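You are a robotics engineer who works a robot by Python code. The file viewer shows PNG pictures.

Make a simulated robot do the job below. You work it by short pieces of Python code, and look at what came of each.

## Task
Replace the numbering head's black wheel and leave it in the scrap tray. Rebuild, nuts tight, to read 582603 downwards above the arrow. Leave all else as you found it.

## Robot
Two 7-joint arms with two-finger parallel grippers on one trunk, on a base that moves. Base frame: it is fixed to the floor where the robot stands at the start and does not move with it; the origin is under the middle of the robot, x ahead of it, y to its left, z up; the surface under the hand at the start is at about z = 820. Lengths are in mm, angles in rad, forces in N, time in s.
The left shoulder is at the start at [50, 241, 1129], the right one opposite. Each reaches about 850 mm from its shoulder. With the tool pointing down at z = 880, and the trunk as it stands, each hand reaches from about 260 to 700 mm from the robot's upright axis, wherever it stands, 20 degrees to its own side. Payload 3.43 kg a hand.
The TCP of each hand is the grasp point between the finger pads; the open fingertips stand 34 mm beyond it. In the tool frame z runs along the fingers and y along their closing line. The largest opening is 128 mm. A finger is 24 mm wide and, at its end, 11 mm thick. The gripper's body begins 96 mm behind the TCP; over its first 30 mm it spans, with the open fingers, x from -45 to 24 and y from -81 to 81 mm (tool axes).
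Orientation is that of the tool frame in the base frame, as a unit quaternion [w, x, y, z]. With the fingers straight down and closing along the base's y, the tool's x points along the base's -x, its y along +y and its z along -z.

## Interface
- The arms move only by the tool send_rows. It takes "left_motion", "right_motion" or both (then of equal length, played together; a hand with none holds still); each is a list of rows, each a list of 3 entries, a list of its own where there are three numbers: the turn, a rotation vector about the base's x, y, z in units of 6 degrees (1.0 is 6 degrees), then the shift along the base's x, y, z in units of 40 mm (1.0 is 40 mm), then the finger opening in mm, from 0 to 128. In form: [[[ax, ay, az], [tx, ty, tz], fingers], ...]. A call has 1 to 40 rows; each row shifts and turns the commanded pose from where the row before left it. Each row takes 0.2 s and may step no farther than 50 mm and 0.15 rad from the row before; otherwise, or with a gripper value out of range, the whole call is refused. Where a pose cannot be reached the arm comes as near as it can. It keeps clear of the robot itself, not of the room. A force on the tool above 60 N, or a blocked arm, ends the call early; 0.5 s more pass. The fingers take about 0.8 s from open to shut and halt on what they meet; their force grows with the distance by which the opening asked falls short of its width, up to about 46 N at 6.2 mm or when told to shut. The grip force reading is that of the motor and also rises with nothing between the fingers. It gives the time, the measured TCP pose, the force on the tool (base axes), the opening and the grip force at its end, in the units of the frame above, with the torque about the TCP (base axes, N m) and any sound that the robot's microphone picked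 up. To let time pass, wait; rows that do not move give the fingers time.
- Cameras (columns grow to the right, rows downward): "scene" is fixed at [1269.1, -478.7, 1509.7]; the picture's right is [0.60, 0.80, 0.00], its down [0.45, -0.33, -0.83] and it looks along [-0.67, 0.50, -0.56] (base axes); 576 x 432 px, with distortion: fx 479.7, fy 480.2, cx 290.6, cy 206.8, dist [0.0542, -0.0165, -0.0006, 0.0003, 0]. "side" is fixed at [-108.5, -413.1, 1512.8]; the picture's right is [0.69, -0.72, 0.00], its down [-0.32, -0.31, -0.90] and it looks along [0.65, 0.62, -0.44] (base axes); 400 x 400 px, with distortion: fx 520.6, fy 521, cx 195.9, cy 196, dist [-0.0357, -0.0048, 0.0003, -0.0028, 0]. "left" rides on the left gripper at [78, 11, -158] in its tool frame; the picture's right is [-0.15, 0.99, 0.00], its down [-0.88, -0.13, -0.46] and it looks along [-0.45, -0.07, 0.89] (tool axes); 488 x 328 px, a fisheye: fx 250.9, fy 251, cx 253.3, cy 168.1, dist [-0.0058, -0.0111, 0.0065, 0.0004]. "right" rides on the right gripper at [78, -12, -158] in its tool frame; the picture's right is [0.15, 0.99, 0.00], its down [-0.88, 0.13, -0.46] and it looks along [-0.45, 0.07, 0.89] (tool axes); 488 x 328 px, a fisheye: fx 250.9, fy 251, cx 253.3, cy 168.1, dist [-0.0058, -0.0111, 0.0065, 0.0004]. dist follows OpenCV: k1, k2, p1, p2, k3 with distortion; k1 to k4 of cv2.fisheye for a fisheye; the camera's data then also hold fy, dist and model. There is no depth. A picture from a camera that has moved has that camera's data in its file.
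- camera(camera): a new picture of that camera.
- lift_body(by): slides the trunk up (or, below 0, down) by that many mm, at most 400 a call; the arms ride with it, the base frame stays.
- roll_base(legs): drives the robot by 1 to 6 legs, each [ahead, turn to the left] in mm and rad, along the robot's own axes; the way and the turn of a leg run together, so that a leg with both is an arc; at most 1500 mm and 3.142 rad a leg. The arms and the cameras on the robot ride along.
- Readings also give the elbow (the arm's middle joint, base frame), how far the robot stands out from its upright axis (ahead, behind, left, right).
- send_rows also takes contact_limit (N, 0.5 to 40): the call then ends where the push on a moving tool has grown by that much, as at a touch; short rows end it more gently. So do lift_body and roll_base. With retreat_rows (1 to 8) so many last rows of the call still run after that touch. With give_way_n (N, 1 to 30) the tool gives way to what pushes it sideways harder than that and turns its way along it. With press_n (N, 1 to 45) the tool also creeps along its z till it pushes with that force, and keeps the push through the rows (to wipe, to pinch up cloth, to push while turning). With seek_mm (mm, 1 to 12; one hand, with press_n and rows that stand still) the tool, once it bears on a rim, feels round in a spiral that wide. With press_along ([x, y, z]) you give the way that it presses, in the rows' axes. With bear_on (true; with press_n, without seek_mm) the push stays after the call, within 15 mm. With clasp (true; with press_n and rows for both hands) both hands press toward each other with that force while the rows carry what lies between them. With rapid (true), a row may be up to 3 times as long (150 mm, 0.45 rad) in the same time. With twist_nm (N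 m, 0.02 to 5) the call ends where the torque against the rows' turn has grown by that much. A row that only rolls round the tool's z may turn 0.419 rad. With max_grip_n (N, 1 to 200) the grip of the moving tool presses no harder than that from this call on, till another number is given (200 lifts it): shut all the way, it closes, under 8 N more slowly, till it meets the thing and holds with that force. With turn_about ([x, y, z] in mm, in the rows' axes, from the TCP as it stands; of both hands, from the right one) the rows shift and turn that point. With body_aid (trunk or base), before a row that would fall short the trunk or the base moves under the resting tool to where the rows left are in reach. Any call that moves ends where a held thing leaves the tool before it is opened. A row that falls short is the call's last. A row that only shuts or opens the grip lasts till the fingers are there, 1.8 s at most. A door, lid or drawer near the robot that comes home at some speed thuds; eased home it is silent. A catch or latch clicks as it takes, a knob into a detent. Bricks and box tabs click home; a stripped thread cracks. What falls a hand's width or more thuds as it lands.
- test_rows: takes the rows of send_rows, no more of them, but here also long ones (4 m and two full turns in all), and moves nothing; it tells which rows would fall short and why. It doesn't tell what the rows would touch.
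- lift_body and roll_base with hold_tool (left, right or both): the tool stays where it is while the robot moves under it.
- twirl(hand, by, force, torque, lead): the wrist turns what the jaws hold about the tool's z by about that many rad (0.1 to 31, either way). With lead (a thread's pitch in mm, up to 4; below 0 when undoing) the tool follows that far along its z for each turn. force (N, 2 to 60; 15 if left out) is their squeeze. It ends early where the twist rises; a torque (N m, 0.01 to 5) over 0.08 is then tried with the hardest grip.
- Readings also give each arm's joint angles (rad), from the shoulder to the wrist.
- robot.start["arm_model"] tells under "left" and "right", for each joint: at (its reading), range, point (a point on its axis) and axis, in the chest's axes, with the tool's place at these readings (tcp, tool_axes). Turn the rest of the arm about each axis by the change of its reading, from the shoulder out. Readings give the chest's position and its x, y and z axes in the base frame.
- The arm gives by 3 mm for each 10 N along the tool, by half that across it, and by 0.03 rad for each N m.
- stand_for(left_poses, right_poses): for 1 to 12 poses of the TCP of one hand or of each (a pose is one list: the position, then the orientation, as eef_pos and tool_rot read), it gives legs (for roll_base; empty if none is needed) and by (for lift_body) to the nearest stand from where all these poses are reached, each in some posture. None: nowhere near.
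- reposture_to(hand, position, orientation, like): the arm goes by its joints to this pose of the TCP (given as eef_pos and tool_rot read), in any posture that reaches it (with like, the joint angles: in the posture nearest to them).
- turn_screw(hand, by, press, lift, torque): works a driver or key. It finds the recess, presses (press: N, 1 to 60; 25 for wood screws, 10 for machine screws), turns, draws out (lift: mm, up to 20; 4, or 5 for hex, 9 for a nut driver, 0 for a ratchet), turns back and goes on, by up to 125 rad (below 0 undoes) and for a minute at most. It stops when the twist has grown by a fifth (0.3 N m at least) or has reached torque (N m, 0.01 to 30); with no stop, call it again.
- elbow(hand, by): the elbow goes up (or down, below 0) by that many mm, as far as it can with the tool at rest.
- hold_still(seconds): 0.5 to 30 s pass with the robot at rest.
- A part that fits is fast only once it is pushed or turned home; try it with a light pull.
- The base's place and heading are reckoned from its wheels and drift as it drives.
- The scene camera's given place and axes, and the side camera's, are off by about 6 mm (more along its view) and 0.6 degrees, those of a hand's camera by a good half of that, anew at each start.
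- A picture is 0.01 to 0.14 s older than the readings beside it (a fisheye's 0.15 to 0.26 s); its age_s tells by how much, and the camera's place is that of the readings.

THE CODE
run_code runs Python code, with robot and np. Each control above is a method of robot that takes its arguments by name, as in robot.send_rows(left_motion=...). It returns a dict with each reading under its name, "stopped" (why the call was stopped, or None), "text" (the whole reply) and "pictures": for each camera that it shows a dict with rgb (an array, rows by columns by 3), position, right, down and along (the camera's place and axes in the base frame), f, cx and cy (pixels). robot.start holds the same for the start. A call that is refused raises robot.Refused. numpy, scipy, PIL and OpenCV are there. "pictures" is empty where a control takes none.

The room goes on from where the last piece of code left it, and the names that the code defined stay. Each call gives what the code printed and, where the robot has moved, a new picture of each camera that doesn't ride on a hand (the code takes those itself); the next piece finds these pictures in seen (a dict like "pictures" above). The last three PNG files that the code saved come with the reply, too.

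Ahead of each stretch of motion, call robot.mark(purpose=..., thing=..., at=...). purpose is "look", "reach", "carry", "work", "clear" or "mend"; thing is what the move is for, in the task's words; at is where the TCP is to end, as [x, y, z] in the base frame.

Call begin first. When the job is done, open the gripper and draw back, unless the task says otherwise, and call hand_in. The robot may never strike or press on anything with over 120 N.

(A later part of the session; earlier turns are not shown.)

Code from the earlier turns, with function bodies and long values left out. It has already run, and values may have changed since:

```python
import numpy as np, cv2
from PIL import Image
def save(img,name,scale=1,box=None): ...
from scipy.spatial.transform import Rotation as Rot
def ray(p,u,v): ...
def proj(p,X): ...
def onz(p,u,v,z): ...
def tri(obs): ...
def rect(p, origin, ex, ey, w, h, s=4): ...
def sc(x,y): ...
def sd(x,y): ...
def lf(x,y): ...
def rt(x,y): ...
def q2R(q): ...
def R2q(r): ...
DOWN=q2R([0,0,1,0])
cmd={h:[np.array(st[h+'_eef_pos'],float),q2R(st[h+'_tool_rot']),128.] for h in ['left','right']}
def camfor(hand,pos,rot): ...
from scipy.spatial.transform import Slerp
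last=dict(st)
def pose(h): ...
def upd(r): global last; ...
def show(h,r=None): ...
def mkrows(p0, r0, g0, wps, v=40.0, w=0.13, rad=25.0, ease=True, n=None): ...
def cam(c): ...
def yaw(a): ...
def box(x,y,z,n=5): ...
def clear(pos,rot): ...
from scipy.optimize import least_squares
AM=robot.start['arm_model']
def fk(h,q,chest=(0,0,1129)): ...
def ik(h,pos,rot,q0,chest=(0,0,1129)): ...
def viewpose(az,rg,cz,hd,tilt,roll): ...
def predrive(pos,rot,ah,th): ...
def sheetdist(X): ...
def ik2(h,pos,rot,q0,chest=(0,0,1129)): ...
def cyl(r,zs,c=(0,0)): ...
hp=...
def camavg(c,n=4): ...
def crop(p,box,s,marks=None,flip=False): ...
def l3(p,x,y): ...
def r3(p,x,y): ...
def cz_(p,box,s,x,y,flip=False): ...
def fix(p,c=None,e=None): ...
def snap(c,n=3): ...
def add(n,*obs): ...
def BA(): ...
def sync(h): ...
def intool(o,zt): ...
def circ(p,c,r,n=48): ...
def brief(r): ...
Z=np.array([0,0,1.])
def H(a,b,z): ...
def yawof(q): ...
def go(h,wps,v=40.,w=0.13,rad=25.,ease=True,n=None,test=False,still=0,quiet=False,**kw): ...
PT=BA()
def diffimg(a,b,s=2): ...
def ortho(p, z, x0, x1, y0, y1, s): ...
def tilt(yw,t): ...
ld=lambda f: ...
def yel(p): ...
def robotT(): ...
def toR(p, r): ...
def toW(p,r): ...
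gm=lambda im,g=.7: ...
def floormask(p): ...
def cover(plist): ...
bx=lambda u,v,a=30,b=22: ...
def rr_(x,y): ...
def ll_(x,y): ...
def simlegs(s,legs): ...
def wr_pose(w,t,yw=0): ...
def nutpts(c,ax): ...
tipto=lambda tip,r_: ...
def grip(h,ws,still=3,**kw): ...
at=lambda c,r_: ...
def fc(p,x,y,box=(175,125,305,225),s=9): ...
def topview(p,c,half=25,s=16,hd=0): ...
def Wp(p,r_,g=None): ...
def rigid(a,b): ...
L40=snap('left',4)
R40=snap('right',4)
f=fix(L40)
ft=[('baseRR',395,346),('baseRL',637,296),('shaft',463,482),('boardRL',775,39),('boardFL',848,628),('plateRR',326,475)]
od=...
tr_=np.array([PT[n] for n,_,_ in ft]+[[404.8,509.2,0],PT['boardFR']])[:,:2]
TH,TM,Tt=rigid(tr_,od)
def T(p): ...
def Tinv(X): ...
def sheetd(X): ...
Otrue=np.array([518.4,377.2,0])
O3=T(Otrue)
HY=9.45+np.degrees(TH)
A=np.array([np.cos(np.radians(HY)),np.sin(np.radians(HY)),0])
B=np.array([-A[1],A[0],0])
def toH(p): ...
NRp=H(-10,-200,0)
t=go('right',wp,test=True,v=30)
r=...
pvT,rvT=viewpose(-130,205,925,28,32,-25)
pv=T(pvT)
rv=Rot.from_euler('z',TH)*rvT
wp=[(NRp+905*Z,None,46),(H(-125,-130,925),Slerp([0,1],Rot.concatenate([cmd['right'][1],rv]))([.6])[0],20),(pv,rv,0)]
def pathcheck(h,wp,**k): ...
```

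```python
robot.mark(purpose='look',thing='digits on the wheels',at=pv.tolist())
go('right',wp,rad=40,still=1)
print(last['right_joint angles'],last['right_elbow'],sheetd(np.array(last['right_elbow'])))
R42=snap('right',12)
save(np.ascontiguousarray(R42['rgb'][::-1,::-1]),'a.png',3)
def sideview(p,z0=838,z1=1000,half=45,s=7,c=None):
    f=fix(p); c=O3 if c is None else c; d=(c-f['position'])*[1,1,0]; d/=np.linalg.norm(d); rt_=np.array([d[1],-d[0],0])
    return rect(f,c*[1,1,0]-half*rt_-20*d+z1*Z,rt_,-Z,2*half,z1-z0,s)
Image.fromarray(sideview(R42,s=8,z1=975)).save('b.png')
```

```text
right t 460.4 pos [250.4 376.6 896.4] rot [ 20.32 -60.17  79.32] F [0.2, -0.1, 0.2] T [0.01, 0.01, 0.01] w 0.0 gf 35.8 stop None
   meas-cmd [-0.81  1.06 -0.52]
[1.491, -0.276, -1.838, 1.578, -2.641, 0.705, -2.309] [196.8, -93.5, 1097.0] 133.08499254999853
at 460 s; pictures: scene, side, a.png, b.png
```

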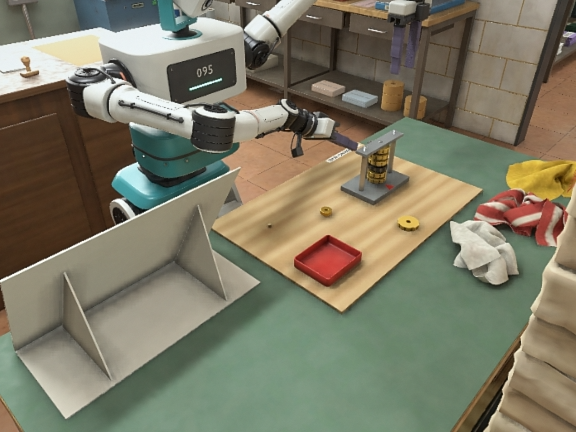

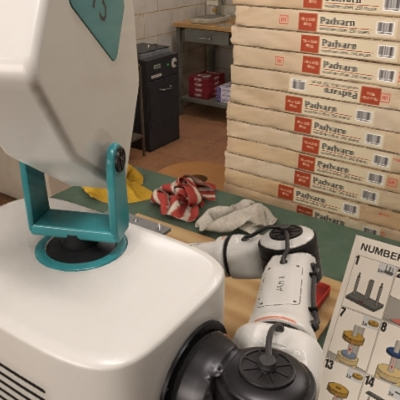

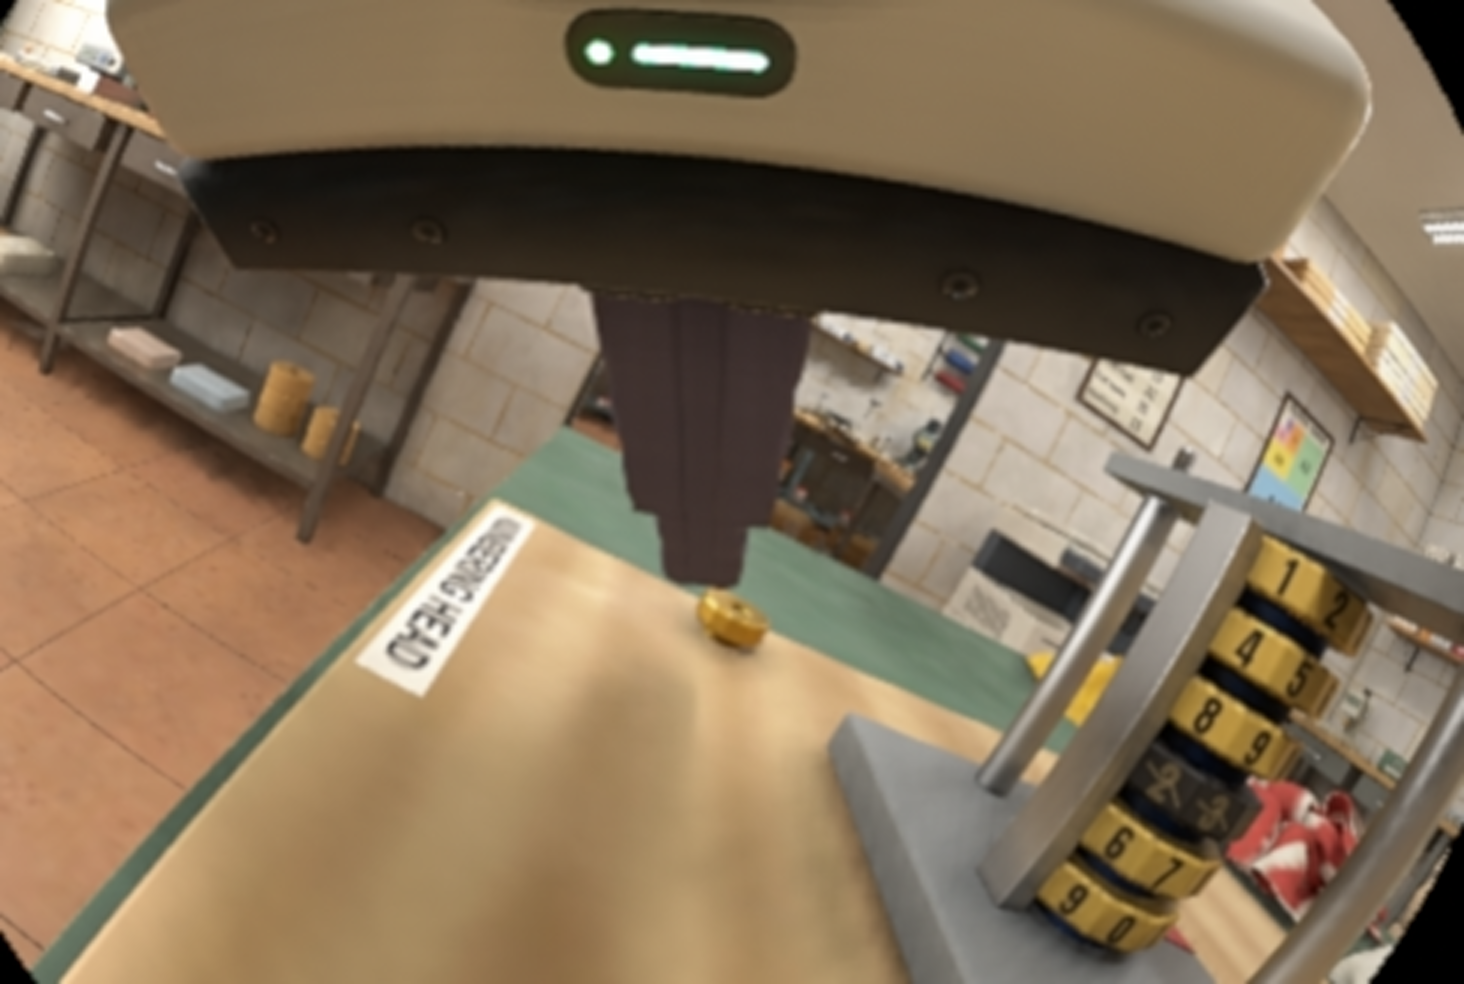

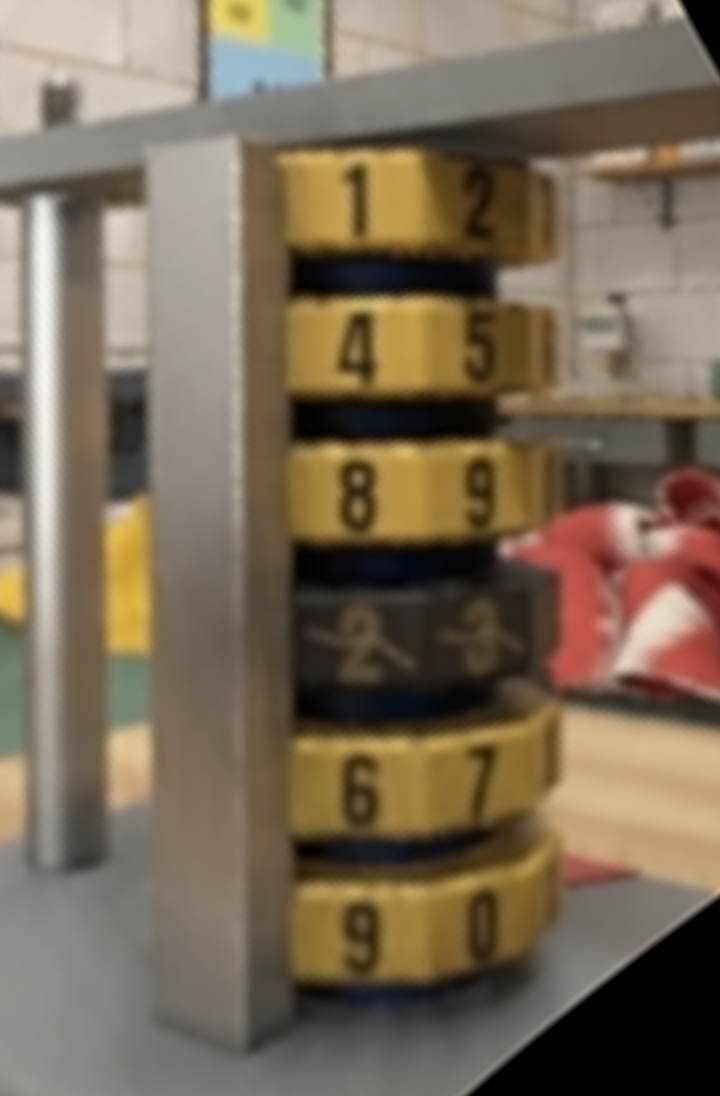

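```python
pL=snap('left',4); pR=snap('right',4); pS=camavg('scene',3); pD=camavg('side',3)
marks=[H(0,66,975),H(0,-66,975),H(0,0,962.5),T(PT['spare']),H(-90,150,843)]
save(crop(fix(pL),(0,0,488,328),3,marks),'a.png')
save(crop(fix(pR),(0,0,488,328),3,marks),'b.png')
save(pS['rgb'],'c.png',2)
print(O3,HY,A,B, T(PT['spare']), toH(T(PT['spare'])), PT.keys())
show('left');show('right')
```

```text
[381.08 321.63   0.  ] -6.089718764163381 [ 0.99 -0.11  0.  ] [0.11 0.99 0.  ] [534.87 210.33 836.65] [164.73 -94.36 836.65] dict_keys(['nutL', 'nutR', 'shaft', 'baseRR', 'baseRL', 'plateRR', 'plateRL', 'boardRL', 'boardFL', 'boardFR', 'bar', 'spare', 'baseFR'])
left t 460.4 pos [ 340.2  480.7 1135.1] rot [ 0.   -0.34 -5.27] F [-0.5, 0.8, 0.5] T [0.01, -0.04, 0.0] w 59.6 gf 0.1 stop None
right t 460.4 pos [250.4 376.6 896.4] rot [ 20.32 -60.17  79.32] F [0.2, -0.1, 0.2] T [0.01, 0.01, 0.01] w 0.0 gf 35.8 stop None
at 460 s; pictures: a.png, b.png, c.png
```

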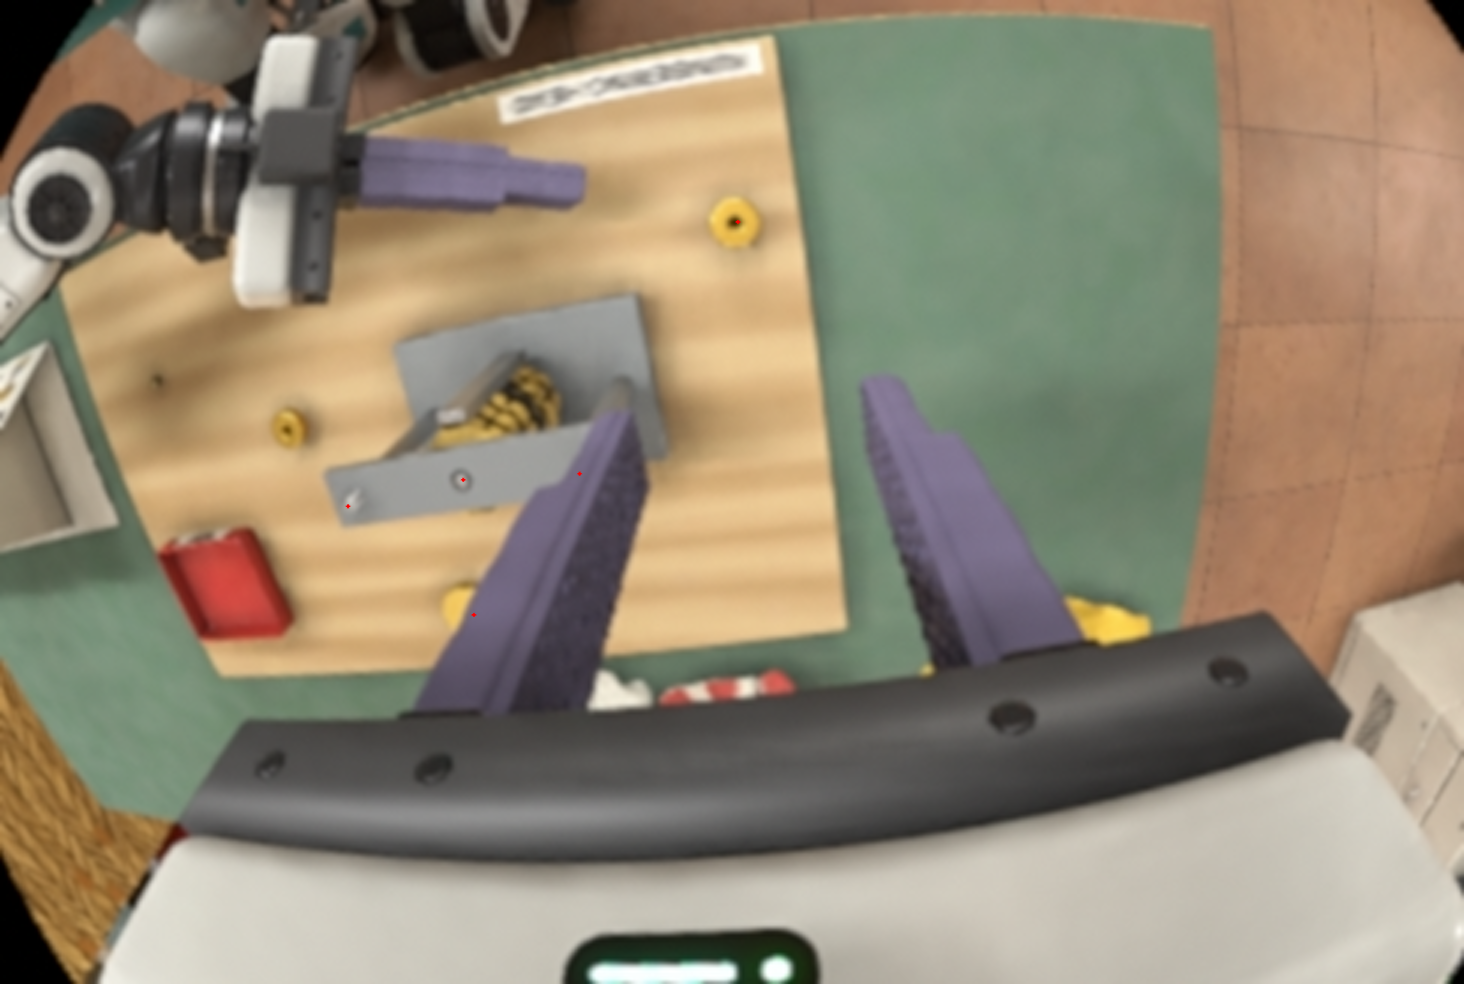

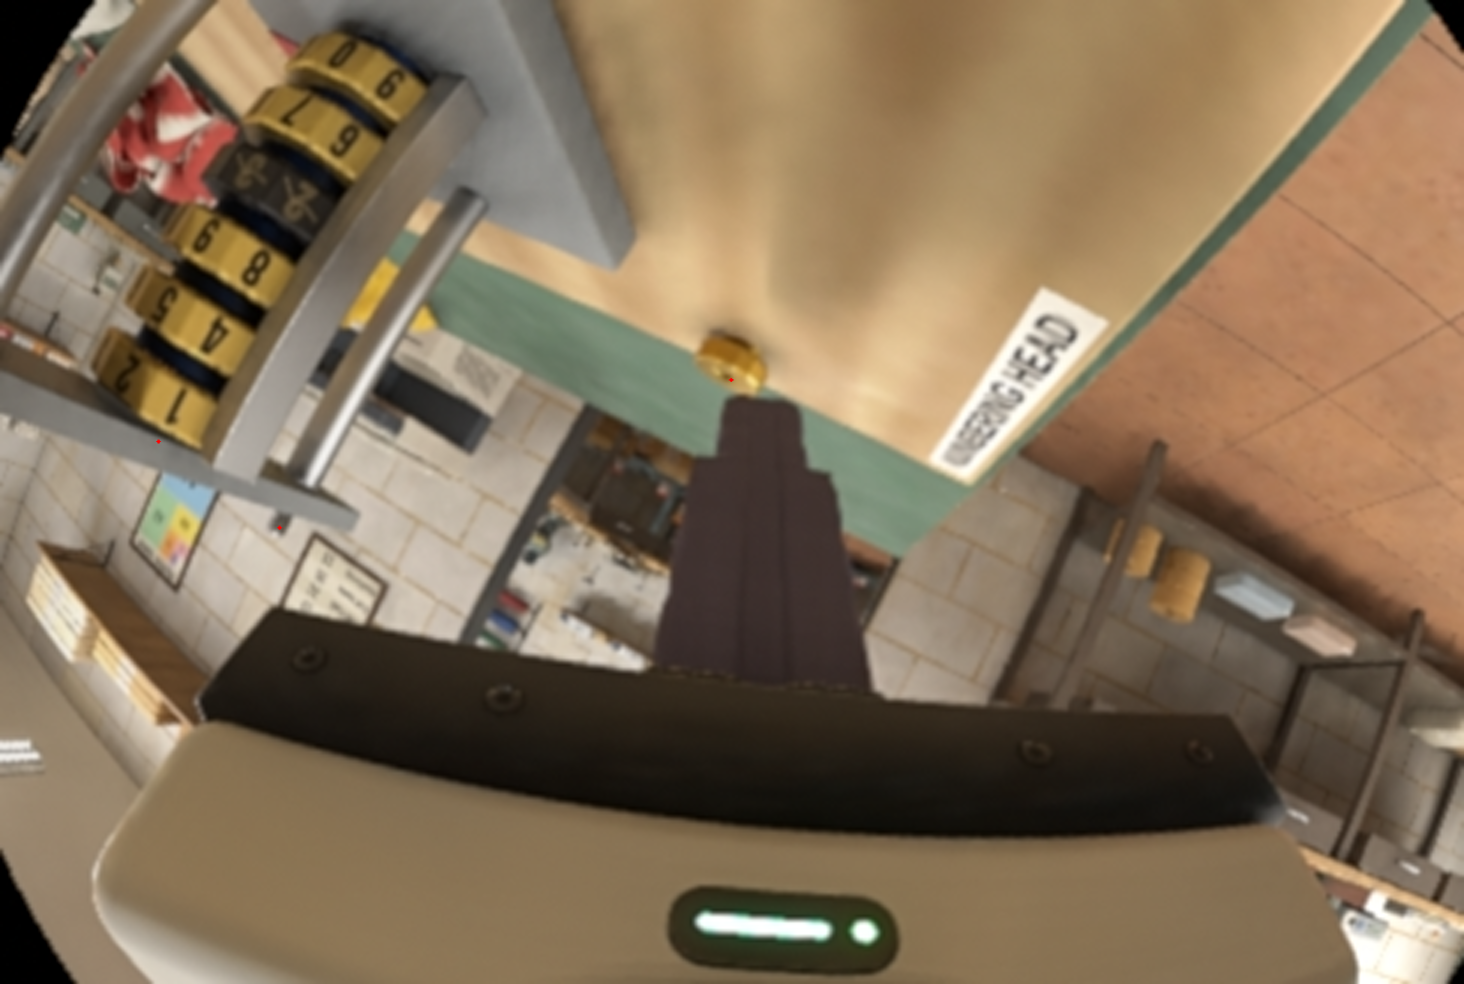

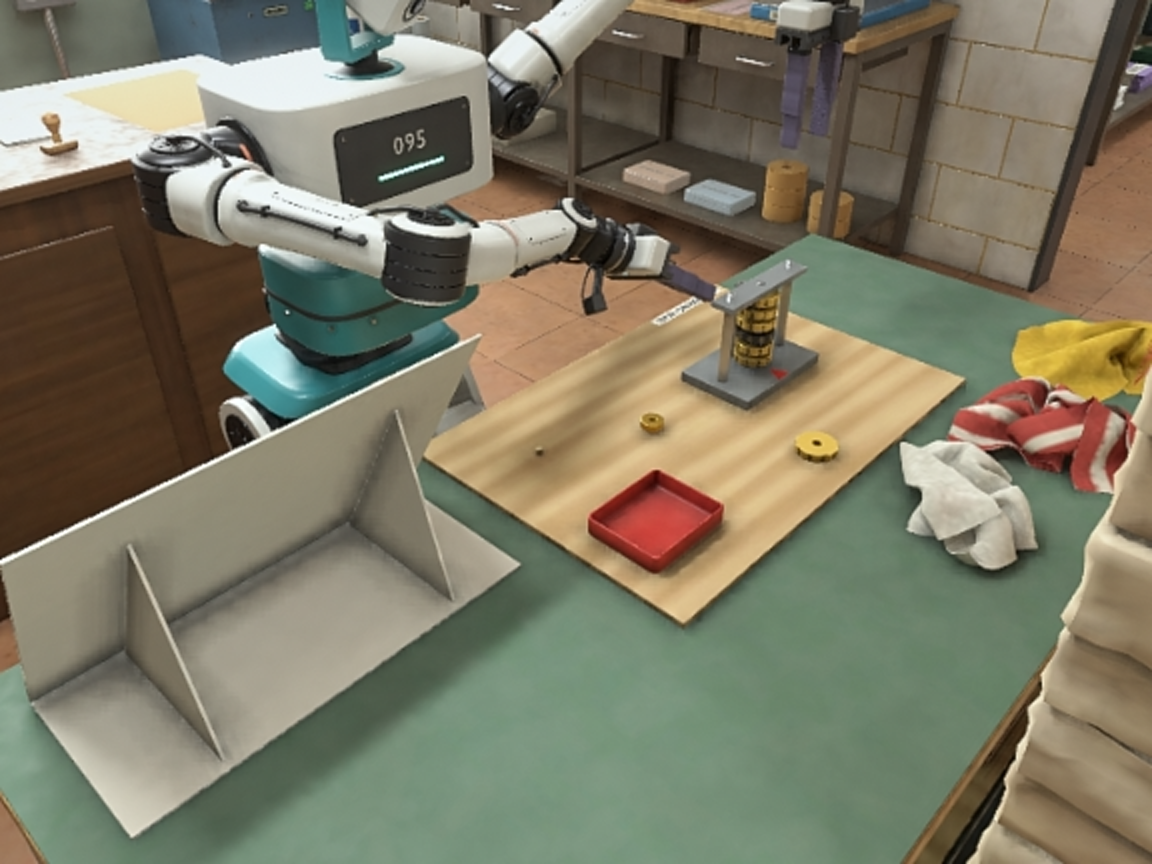

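```python
pR=snap('right',8)
def sv(p,z0=838,z1=985,half=45,s=7,off=20,grid=True,c=None):
    f=fix(p); c=O3 if c is None else c; d=(c-f['position'])*[1,1,0]; d/=np.linalg.norm(d); rt_=np.array([d[1],-d[0],0])
    im=rect(f,c*[1,1,0]-half*rt_-off*d+z1*Z,rt_,-Z,2*half,z1-z0,s).copy()
    if grid:
        for z in range(int(np.ceil(z0/5)*5),z1,5):
            y=int((z1-z)*s); cv2.line(im,(0,y),(14 if z%10 else 25,y),(255,0,0),1)
            if z%10==0: cv2.putText(im,str(z),(27,y+4),0,.45,(255,0,0),1)
        for k in range(-40,41,10):
            x=int((half+k)*s); cv2.line(im,(x,0),(x,12 if k else 30),(255,0,0),1)
    return im
save(sv(pR,off=24,s=8),'a.png')
save(topview(pL,H(0,0,962.5),half=100,s=5,hd=HY),'b.png')
save(crop(pS,(330,115,430,250),8),'c.png')
```

```text
at 460 s; pictures: a.png, b.png, c.png
```

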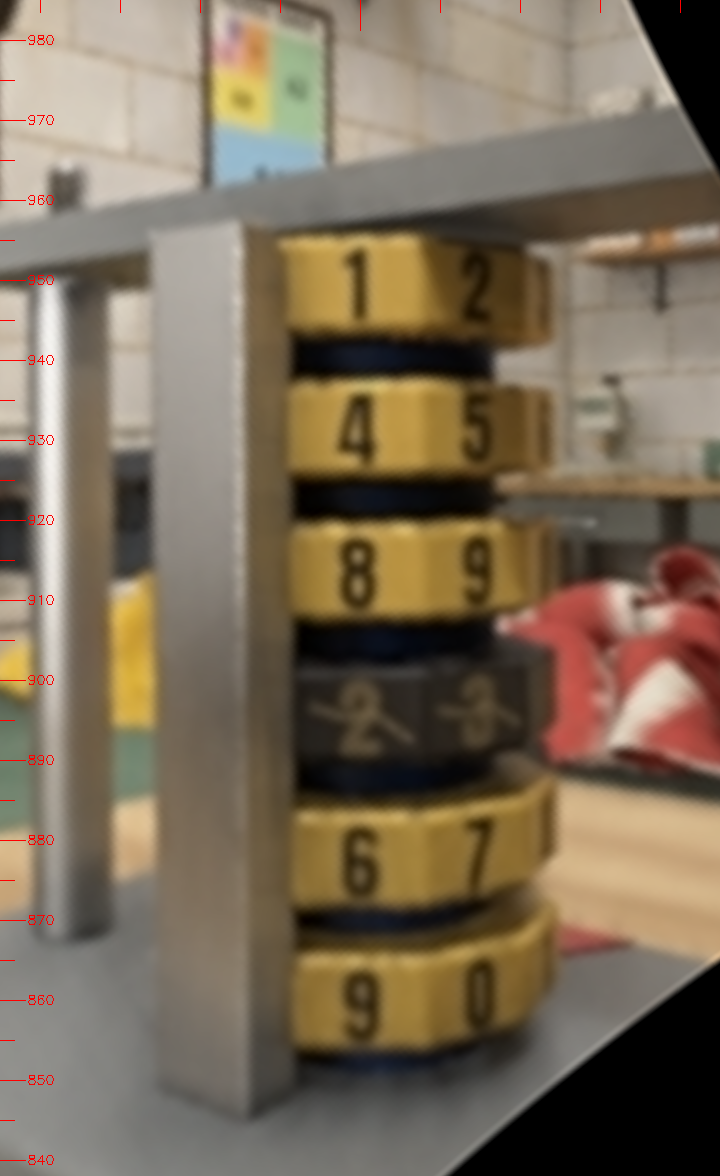

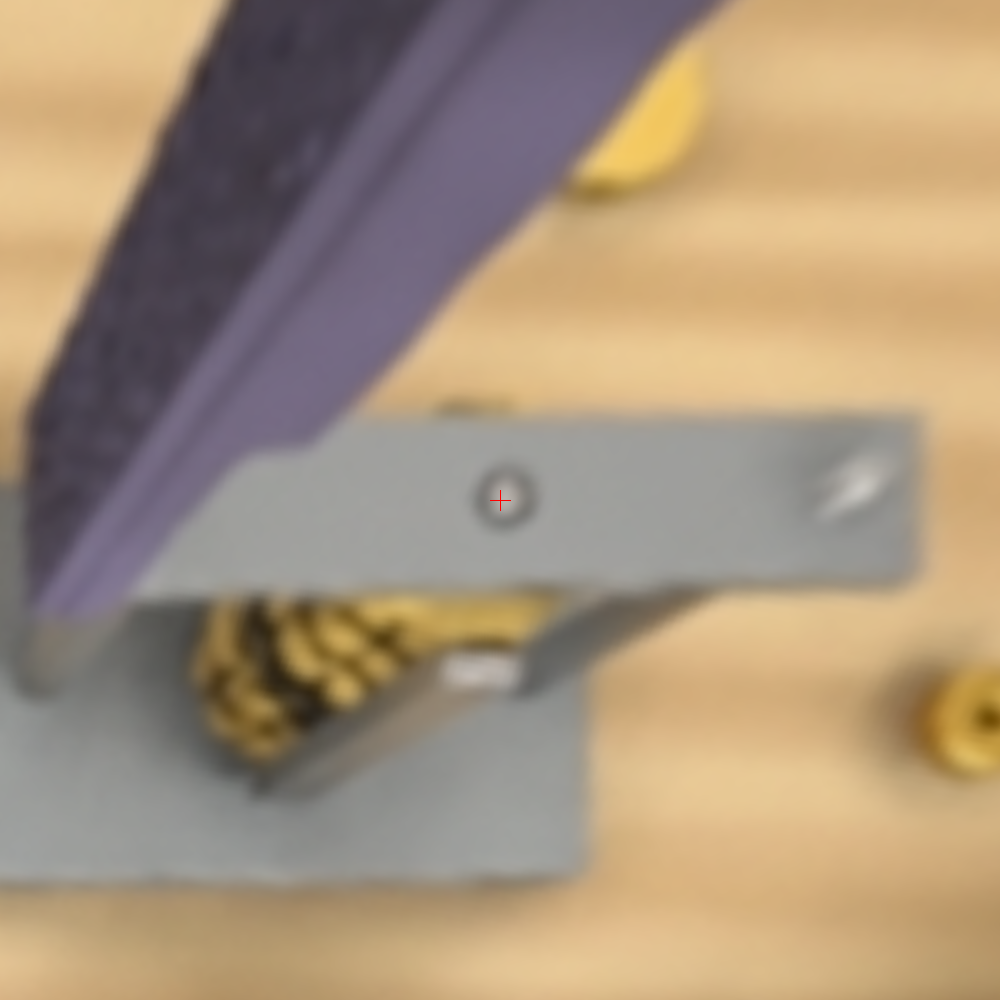

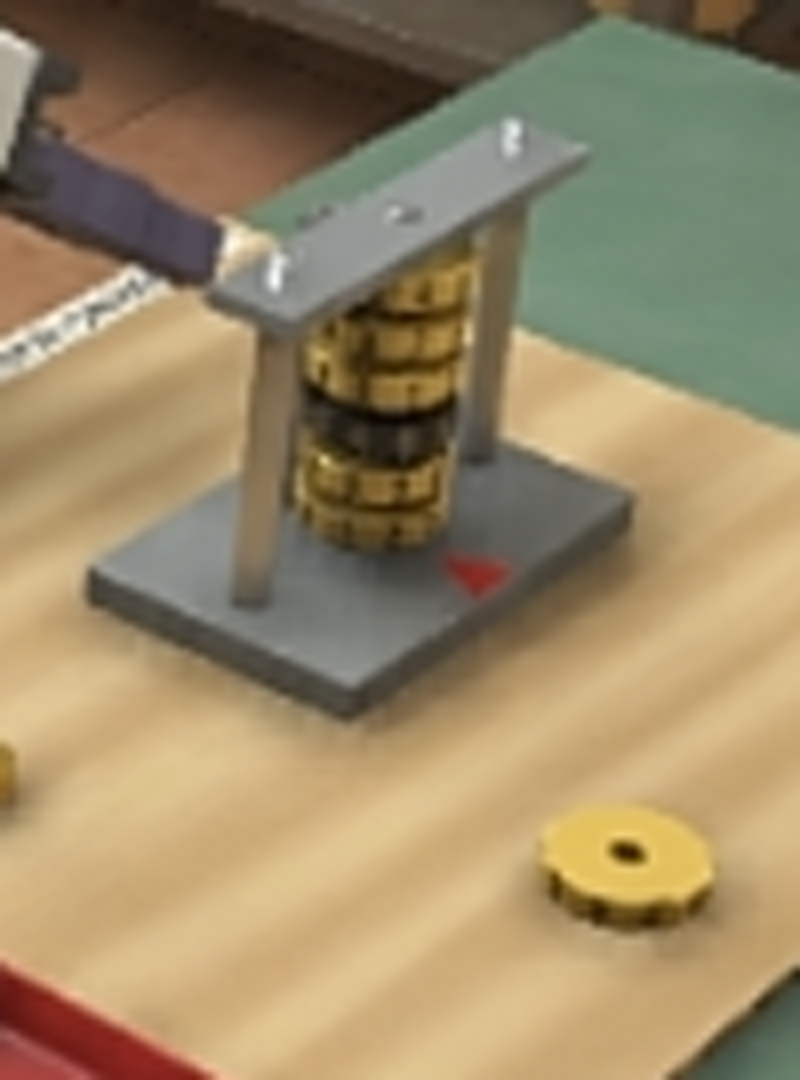

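```python
SP=T(PT['spare']); TR=T([683,58,830]); print(SP,TR,toH(TR))
for tgt,q in [(SP*[1,1,0]+865*Z,yaw(HY)),(TR*[1,1,0]+868*Z,yaw(HY-18)),(H(60,135,864),yaw(HY)),(H(110,55,864),yaw(HY-18))]:
    go('left',[(tgt+150*Z,q,None),(tgt,None,None)],test=True)
```

```text
[534.87 210.33 836.65] [454.15 -30.   830.  ] [ 109.96 -341.89  830.  ]
15 left hand would fall short: row 8, 9, 10, 11, 15 (row 8: joint 1, 2 at its end (1 is at the shoulder); short by 39.0 mm and 0.0 rad; another posture of the arm reaches the last pose; with body_aid the robot looks for a place from which the rows are in reach)
19 left hand would fall short: row 8, 9, 10, 11, 12, 13, 14, 15 (row 8: joint 1, 2 at its end (1 is at the shoulder); short by 16.0 mm and 0.017 rad; no clear posture reaches the last pose from here; it does with the base 100.0 mm ahead and 0.0 to the left; it does with the tool turned by [-0.105, -0.244, 0.0] rad about the base axes; with body_aid the robot looks for a place from which the rows are in reach)
10 every row is in reach
11 left hand would fall short: row 9, 10, 11 (row 9: joint 1, 2 at its end (1 is at the shoulder); short by 31.0 mm and 0.0 rad; another posture of the arm reaches the last pose; with body_aid the robot looks for a place from which the rows are in reach)
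at 460 s; pictures: scene, side
```

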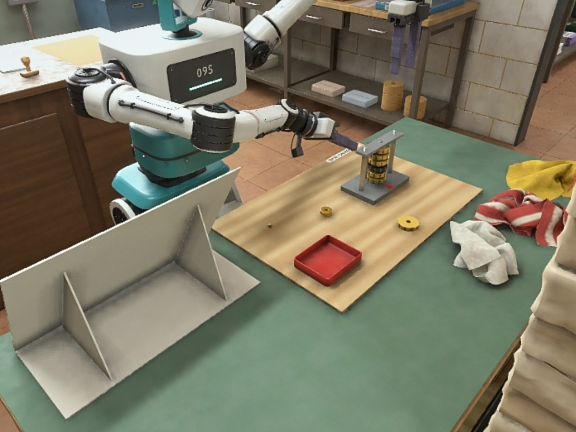

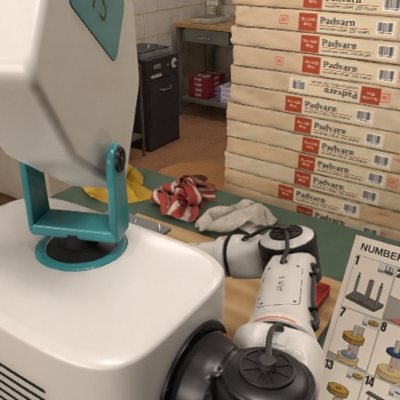

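```python
rg=np.array(AM['left']['range'])
def sols(h,p,q,n=40,seed=0,dz=0):
    rng=np.random.default_rng(seed); pr,qr=toR(p,q); out=[]
    for i in range(n):
        q0=rng.uniform(rg[:,0],rg[:,1]); x,e=ik(h,pr-dz*Z,qr,q0)
        if e<0.005: out.append(x)
    return np.array(out)
def best(h,p,q,q0,dz=0):
    # posture with the largest margin to the limits near q0
    pr,qr=toR(p,q); mid=rg.mean(1); hw=(rg[:,1]-rg[:,0])/2
    def f(x):
        pp,r,_=fk(h,x); return np.r_[(pp-pr+dz*Z),100*(r*qr.inv()).as_rotvec(),0.3*((x-mid)/hw)**4]
    s=least_squares(f,np.clip(q0,rg[:,0]+.03,rg[:,1]-.03),bounds=(rg[:,0]+.01,rg[:,1]-.01))
    pts=fk(h,s.x)[2]
    return s.x,np.linalg.norm(s.fun[:6]),toW(pts[3],DOWN)[0]
qa=np.array(last['left_joint angles']); qb=np.array([2.0,0.3,-1.3,1.2,-1.2,1.7,0.])
keys={'shaft hi':(H(0,0,1020),yaw(HY-90)),'shaft lo':(H(0,0,920),yaw(HY-18)),'plate':(H(60,135,864),yaw(HY)),'pack':(H(110,55,864),yaw(HY-18)),'spacer':(H(105,-25,864),yaw(HY-18)),
'spare':(SP*[1,1,0]+864*Z,yaw(HY)),'tray':(TR*[1,1,0]+868*Z,yaw(HY-18)),'tray near':(TR*[1,1,0]+868*Z+[-12,12,0],yaw(HY-18)),'nutL':(H(-90,150,867),yaw(HY)),'nutR':(H(-10,-200,867),yaw(HY+40))}
np.set_printoptions(precision=2,suppress=True,linewidth=200)
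for k,(p,q) in keys.items():
    print(k)
    for q0 in (qa,qb,qb*[1,1,1,1,1,-1,1]+[0,0,0,0,3.14,0,0]):
        x,e,el=best('left',p,q,q0); print('   ',x,round(e,1),el.round())
```

```text
shaft hi
    [-0.82  2.38  0.89  1.59  2.09 -1.47 -0.97] 0.0 [ 142.  502. 1276.]
    [ 2.12  0.85 -1.93  1.59 -1.22  1.63  2.24] 0.0 [ 155.  518. 1232.]
    [ 2.08  0.86 -1.88  1.59  1.9  -1.65 -0.89] 0.0 [ 157.  519. 1225.]
shaft lo
    [-0.94  2.38  0.76  1.67  2.01 -1.22  0.32] 0.0 [ 159.  500. 1252.]
    [ 1.77  0.92 -1.75  1.68 -1.45  1.54 -2.73] 0.0 [ 165.  531. 1163.]
    [ 1.79  0.92 -1.78  1.67  1.7  -1.53  0.41] 0.0 [ 165.  531. 1166.]
plate
    [-1.12  2.4   0.59  1.18  2.18 -1.14  0.12] 0.0 [ 181.  497. 1214.]
    [ 1.58  0.93 -1.68  1.18 -1.53  1.48 -2.9 ] 0.0 [ 167.  533. 1125.]
    [ 1.58  0.93 -1.66  1.18  1.61 -1.49  0.24] 0.0 [ 167.  533. 1124.]
pack
    [-1.14  2.56  0.61  1.18  2.22 -1.02 -0.06] 11.2 [ 206.  454. 1220.]
    [ 1.59  0.71 -1.7   1.12 -1.57  1.44 -2.99] 9.8 [ 208.  480. 1127.]
    [ 1.57  0.67 -1.67  1.    1.62 -1.49 -0.  ] 0.0 [ 215.  468. 1123.]
spacer
    [-1.14  2.56  0.74  1.37  2.07 -0.95  0.19] 19.5 [ 206.  453. 1222.]
    [ 1.59  0.58 -1.69  1.11 -1.51  1.48 -2.94] 0.0 [ 228.  443. 1127.]
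    [ 1.59  0.58 -1.69  1.11  1.63 -1.48  0.2 ] 0.0 [ 228.  443. 1127.]
spare
    [-1.14  2.56  0.75  1.46  1.99 -0.6   0.63] 58.8 [ 206.  453. 1222.]
    [ 1.55  0.16 -1.65  0.51 -1.51  1.51 -2.81] 0.0 [ 255.  318. 1116.]
    [ 1.53  0.16 -1.59  0.5   1.57 -1.53  0.33] 0.0 [ 255.  318. 1113.]
tray
    [-1.14  2.56  0.89  1.85  1.64 -0.28  0.91] 142.6 [ 206.  451. 1224.]
    [ 1.53 -0.39 -1.57  0.23 -1.59  1.52 -2.85] 2.4 [ 209.  154. 1114.]
    [ 1.53 -0.39 -1.57  0.23  1.55 -1.52  0.29] 2.4 [ 209.  154. 1114.]
tray near
    [-1.14  2.56  0.89  1.86  1.65 -0.3   0.9 ] 130.9 [ 206.  451. 1224.]
    [ 1.55 -0.24 -1.64  0.51 -1.52  1.52 -2.71] 0.0 [ 230.  195. 1118.]
    [ 1.54 -0.25 -1.6   0.51  1.57 -1.53  0.43] 0.0 [ 230.  194. 1115.]
nutL
    [-0.56  1.99  0.23  1.85  1.83 -1.14  0.37] 0.0 [  55.  589. 1225.]
    [ 1.48  1.42 -1.54  1.85 -1.6   1.52 -2.73] 0.0 [  38.  612. 1120.]
    [ 1.45  1.42 -1.51  1.85  1.54 -1.52  0.42] 0.0 [  38.  612. 1118.]
nutR
    [-1.14  2.56  0.95  1.89  1.79 -0.83  1.83] 34.0 [ 206.  450. 1226.]
    [ 1.68  0.43 -1.78  1.62 -1.48  1.4  -1.28] 0.0 [ 242.  400. 1152.]
    [ 1.66  0.43 -1.75  1.62  1.64 -1.42  1.86] 0.0 [ 242.  401. 1146.]
at 460 s; pictures: none, as the robot has not moved
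```

```python
tgt=H(0,0,1075); qt=yaw(HY-90)
xb,e,el=best('left',tgt,qt,np.array([2.08,0.86,-1.88,1.59,1.9,-1.65,-0.89])); print(xb,e,el)
for s in np.linspace(0,1,11):
    p,r,pts=fk('left',qa+(xb-qa)*s); pw,rw=toW(p,r)
    print(round(s,1),toH(pw).round(),rw.apply([0,0,1]).round(2),toW(pts[3],DOWN)[0].round())
pr_=fk('right',np.array(last['right_joint angles']))[2]; print([toW(x,DOWN)[0].round() for x in pr_])
```

```text
[ 2.21  0.8  -1.93  1.49  1.99 -1.73 -0.94] 0.0005638268099709371 [ 150.95  507.3  1256.31]
0.0 [ -58.  155. 1134.] [ 0.01 -0.   -1.  ] [  52.  546. 1305.]
0.1 [ -98.  217. 1125.] [ 0.05 -0.09 -0.99] [   4.  578. 1281.]
0.2 [-127.  250. 1094.] [ 0.09 -0.21 -0.97] [ -27.  603. 1241.]
0.3 [-136.  252. 1051.] [ 0.1  -0.34 -0.94] [ -36.  618. 1195.]
0.4 [-123.  228. 1012.] [ 0.08 -0.45 -0.89] [ -25.  624. 1151.]
0.5 [-96. 184. 987.] [ 0.03 -0.53 -0.85] [   6.  621. 1119.]
0.6 [-66. 130. 980.] [-0.04 -0.55 -0.83] [  47.  609. 1107.]
0.7 [-39.  75. 989.] [-0.1  -0.51 -0.86] [  91.  590. 1116.]
0.8 [ -20.   31. 1009.] [-0.13 -0.39 -0.91] [ 128.  565. 1148.]
0.9 [  -8.    4. 1037.] [-0.09 -0.22 -0.97] [ 150.  537. 1197.]
1.0 [   0.   -0. 1075.] [ 0. -0. -1.] [ 151.  507. 1256.]
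[array([ -95., -100., 1125.]), array([-101., -164., 1125.]), array([ -10., -147., 1118.]), array([ 199.,  -89., 1096.]), array([ 199.,    6., 1072.]), array([ 158.,  200., 1022.]), array([180., 241., 993.])]
at 460 s; pictures: none, as the robot has not moved
```

```python
for tgt in [H(0,0,1130),H(0,0,1160),H(-20,20,1150)]:
    xb,e,el=best('left',tgt,qt,np.array([2.08,0.86,-1.88,1.59,1.9,-1.65,-0.89])); print(xb,e,el)
    out=[]
    for s in np.linspace(0,1,21):
        p,r,pts=fk('left',qa+(xb-qa)*s); pw,rw=toW(p,r)
        cl=pw+rw.apply(hp); 
        dh=min(np.min(np.linalg.norm(cl-H(0,b,975),axis=1)) for b in (-66,0,66))
        out.append((toH(pw).round().tolist(),round(dh),round(cl[:,2].min())))
    print(out[::2], min(o[1] for o in out))
```

```text
[ 2.32  0.72 -1.97  1.36  2.08 -1.81 -1.  ] 0.0007794473870632222 [ 144.9   489.89 1286.42]
[([-58.0, 155.0, 1134.0], 149, 1100), ([-100.0, 219.0, 1128.0], 196, 1091), ([-129.0, 252.0, 1097.0], 216, 1057), ([-136.0, 253.0, 1055.0], 204, 1014), ([-120.0, 226.0, 1018.0], 166, 976), ([-90.0, 179.0, 998.0], 113, 956), ([-57.0, 123.0, 998.0], 55, 957), ([-31.0, 68.0, 1015.0], 17, 974), ([-13.0, 25.0, 1044.0], 37, 1004), ([-3.0, 1.0, 1081.0], 70, 1043), ([0.0, -0.0, 1130.0], 121, 1096)] 17
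[ 2.38  0.67 -2.    1.27  2.12 -1.85 -1.04] 0.0009476532432967711 [ 141.74  477.67 1302.23]
[([-58.0, 155.0, 1134.0], 149, 1100), ([-101.0, 221.0, 1129.0], 198, 1092), ([-130.0, 254.0, 1097.0], 218, 1058), ([-136.0, 254.0, 1055.0], 205, 1014), ([-118.0, 226.0, 1020.0], 165, 978), ([-86.0, 178.0, 1002.0], 110, 960), ([-52.0, 120.0, 1006.0], 49, 964), ([-25.0, 65.0, 1028.0], 21, 986), ([-8.0, 23.0, 1061.0], 52, 1021), ([0.0, 0.0, 1104.0], 93, 1066), ([0.0, -0.0, 1160.0], 151, 1126)] 19
[ 2.4   0.77 -2.    1.39  2.1  -1.85 -1.02] 0.0008686388870189417 [ 126.6   503.79 1292.49]
[([-58.0, 155.0, 1134.0], 149, 1100), ([-101.0, 218.0, 1131.0], 198, 1094), ([-132.0, 251.0, 1102.0], 219, 1063), ([-141.0, 252.0, 1063.0], 209, 1022), ([-127.0, 227.0, 1029.0], 173, 987), ([-98.0, 183.0, 1011.0], 124, 969), ([-67.0, 130.0, 1013.0], 67, 971), ([-42.0, 79.0, 1031.0], 32, 990), ([-26.0, 39.0, 1061.0], 54, 1021), ([-19.0, 19.0, 1100.0], 91, 1062), ([-20.0, 20.0, 1150.0], 141, 1116)] 32
at 460 s; pictures: none, as the robot has not moved
```

```python
for tgt,qt in [(H(-50,80,1140),yaw(HY-60)),(H(-60,70,1150),yaw(HY-60)),(H(-45,100,1150),yaw(HY-60))]:
    xb,e,el=best('left',tgt,qt,np.array([2.08,0.86,-1.88,1.59,1.9,-1.65,-0.89])); print(xb,e,el)
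    out=[]
    for s in np.linspace(0,1,21):
        p,r,pts=fk('left',qa+(xb-qa)*s); pw,rw=toW(p,r)
        cl=pw+rw.apply(hp); 
        dh=min(np.min(np.linalg.norm(cl-H(0,b,975),axis=1)) for b in (-66,0,66))
        out.append((toH(pw).round().tolist(),round(dh),round(cl[:,2].min())))
    print(out[::2], min(o[1] for o in out))
```

```text
[ 2.46  0.95 -2.03  1.48  2.03 -1.9  -0.57] 0.00087663758707316 [  95.36  545.71 1269.92]
[([-58.0, 155.0, 1134.0], 149, 1100), ([-103.0, 218.0, 1135.0], 201, 1099), ([-138.0, 252.0, 1112.0], 228, 1073), ([-153.0, 259.0, 1076.0], 225, 1035), ([-146.0, 242.0, 1042.0], 199, 1000), ([-124.0, 207.0, 1021.0], 157, 979), ([-96.0, 164.0, 1018.0], 114, 976), ([-72.0, 123.0, 1032.0], 74, 990), ([-55.0, 91.0, 1058.0], 61, 1017), ([-48.0, 76.0, 1094.0], 88, 1056), ([-50.0, 80.0, 1140.0], 134, 1106)] 61
[ 2.49  0.95 -2.03  1.51  2.06 -1.92 -0.54] 0.0009078681801077326 [  91.29  544.94 1275.22]
[([-58.0, 155.0, 1134.0], 149, 1100), ([-104.0, 216.0, 1136.0], 201, 1099), ([-139.0, 250.0, 1113.0], 227, 1074), ([-153.0, 255.0, 1078.0], 223, 1038), ([-146.0, 236.0, 1046.0], 195, 1004), ([-124.0, 200.0, 1028.0], 154, 986), ([-98.0, 156.0, 1027.0], 112, 985), ([-75.0, 114.0, 1042.0], 74, 1000), ([-61.0, 82.0, 1069.0], 71, 1028), ([-55.0, 66.0, 1105.0], 100, 1067), ([-60.0, 70.0, 1150.0], 145, 1116)] 67
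[ 2.48  0.94 -2.06  1.4   2.02 -1.93 -0.65] 0.0009522496918916125 [  94.32  544.02 1273.62]
[([-58.0, 155.0, 1134.0], 149, 1100), ([-103.0, 220.0, 1136.0], 204, 1099), ([-139.0, 257.0, 1112.0], 232, 1073), ([-155.0, 266.0, 1075.0], 231, 1035), ([-147.0, 250.0, 1040.0], 205, 999), ([-124.0, 217.0, 1019.0], 163, 977), ([-95.0, 176.0, 1016.0], 119, 974), ([-69.0, 136.0, 1030.0], 81, 988), ([-50.0, 107.0, 1059.0], 65, 1018), ([-42.0, 94.0, 1099.0], 94, 1060), ([-45.0, 100.0, 1150.0], 147, 1116)] 65
at 460 s; pictures: none, as the robot has not moved
```

```python
def R2q(r):
    x,y,z,w=r.as_quat(); return [float(w),float(x),float(y),float(z)]
robot.mark(purpose='reach',thing='top plate',at=H(0,0,991).tolist())
tgt,qt=H(-55,75,1140),yaw(HY-60)
xb,e,el=best('left',tgt,qt,np.array([2.4,0.95,-2.0,1.5,2.0,-1.9,-0.55])); print(xb,e)
r=upd(robot.reposture_to(hand='left',position=tgt.tolist(),orientation=R2q(qt),like=xb.tolist()))
show('left'); print(last['left_joint angles'],last['left_elbow'],last['chest position'],r['stopped'])
if not r['stopped']:
    sync('left'); print(cmd['left'][0]-tgt)
    cmd['left']=[tgt.copy(),qt,60]
    go('left',[(H(0,0,1060),yaw(HY-90),48),(H(0,0,1015),None,46)],v=35)
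    print(last['left_joint angles'],last['left_elbow'],last['chest position'])
    pL=snap('left',4); pR=snap('right',6)
    save(topview(pL,H(0,0,962.5),half=100,s=5,hd=HY),'a.png')
    save(sv(pR,z0=900,z1=1000,off=0,s=8),'b.png')
    save(crop(fix(pL),(0,0,488,328),3,[H(0,66,975),H(0,-66,975),H(0,0,962.5)]),'c.png')
```

```text
[ 2.47  0.96 -2.03  1.51  2.04 -1.9  -0.55] 0.0008697582753019636
left t 466.2 pos [ 334.9  401.2 1140.3] rot [ -0.12  -0.12 -65.92] F [-0.4, -0.3, 0.5] T [-0.03, -0.03, -0.01] w 59.6 gf 0.0 stop None
[2.4, 0.977, -1.927, 1.506, 2.004, -1.943, -0.529] [99.5, 547.9, 1261.3] [-128.2, 81.0, 1124.5] None
[ 0.55 -0.84  0.3 ]
left t 468.6 pos [ 382.5  322.1 1016. ] rot [ -0.26   0.26 -96.16] F [-0.3, 0.8, -0.5] T [0.01, -0.01, 0.01] w 45.9 gf 0.1 stop None
   meas-cmd [1.42 0.47 1.  ]
[2.105, 0.85, -1.93, 1.585, 1.916, -1.625, -0.902] [157.1, 514.7, 1232.3] [-127.9, 79.1, 1124.6]
at 469 s; pictures: scene, side, a.png, b.png, c.png
```

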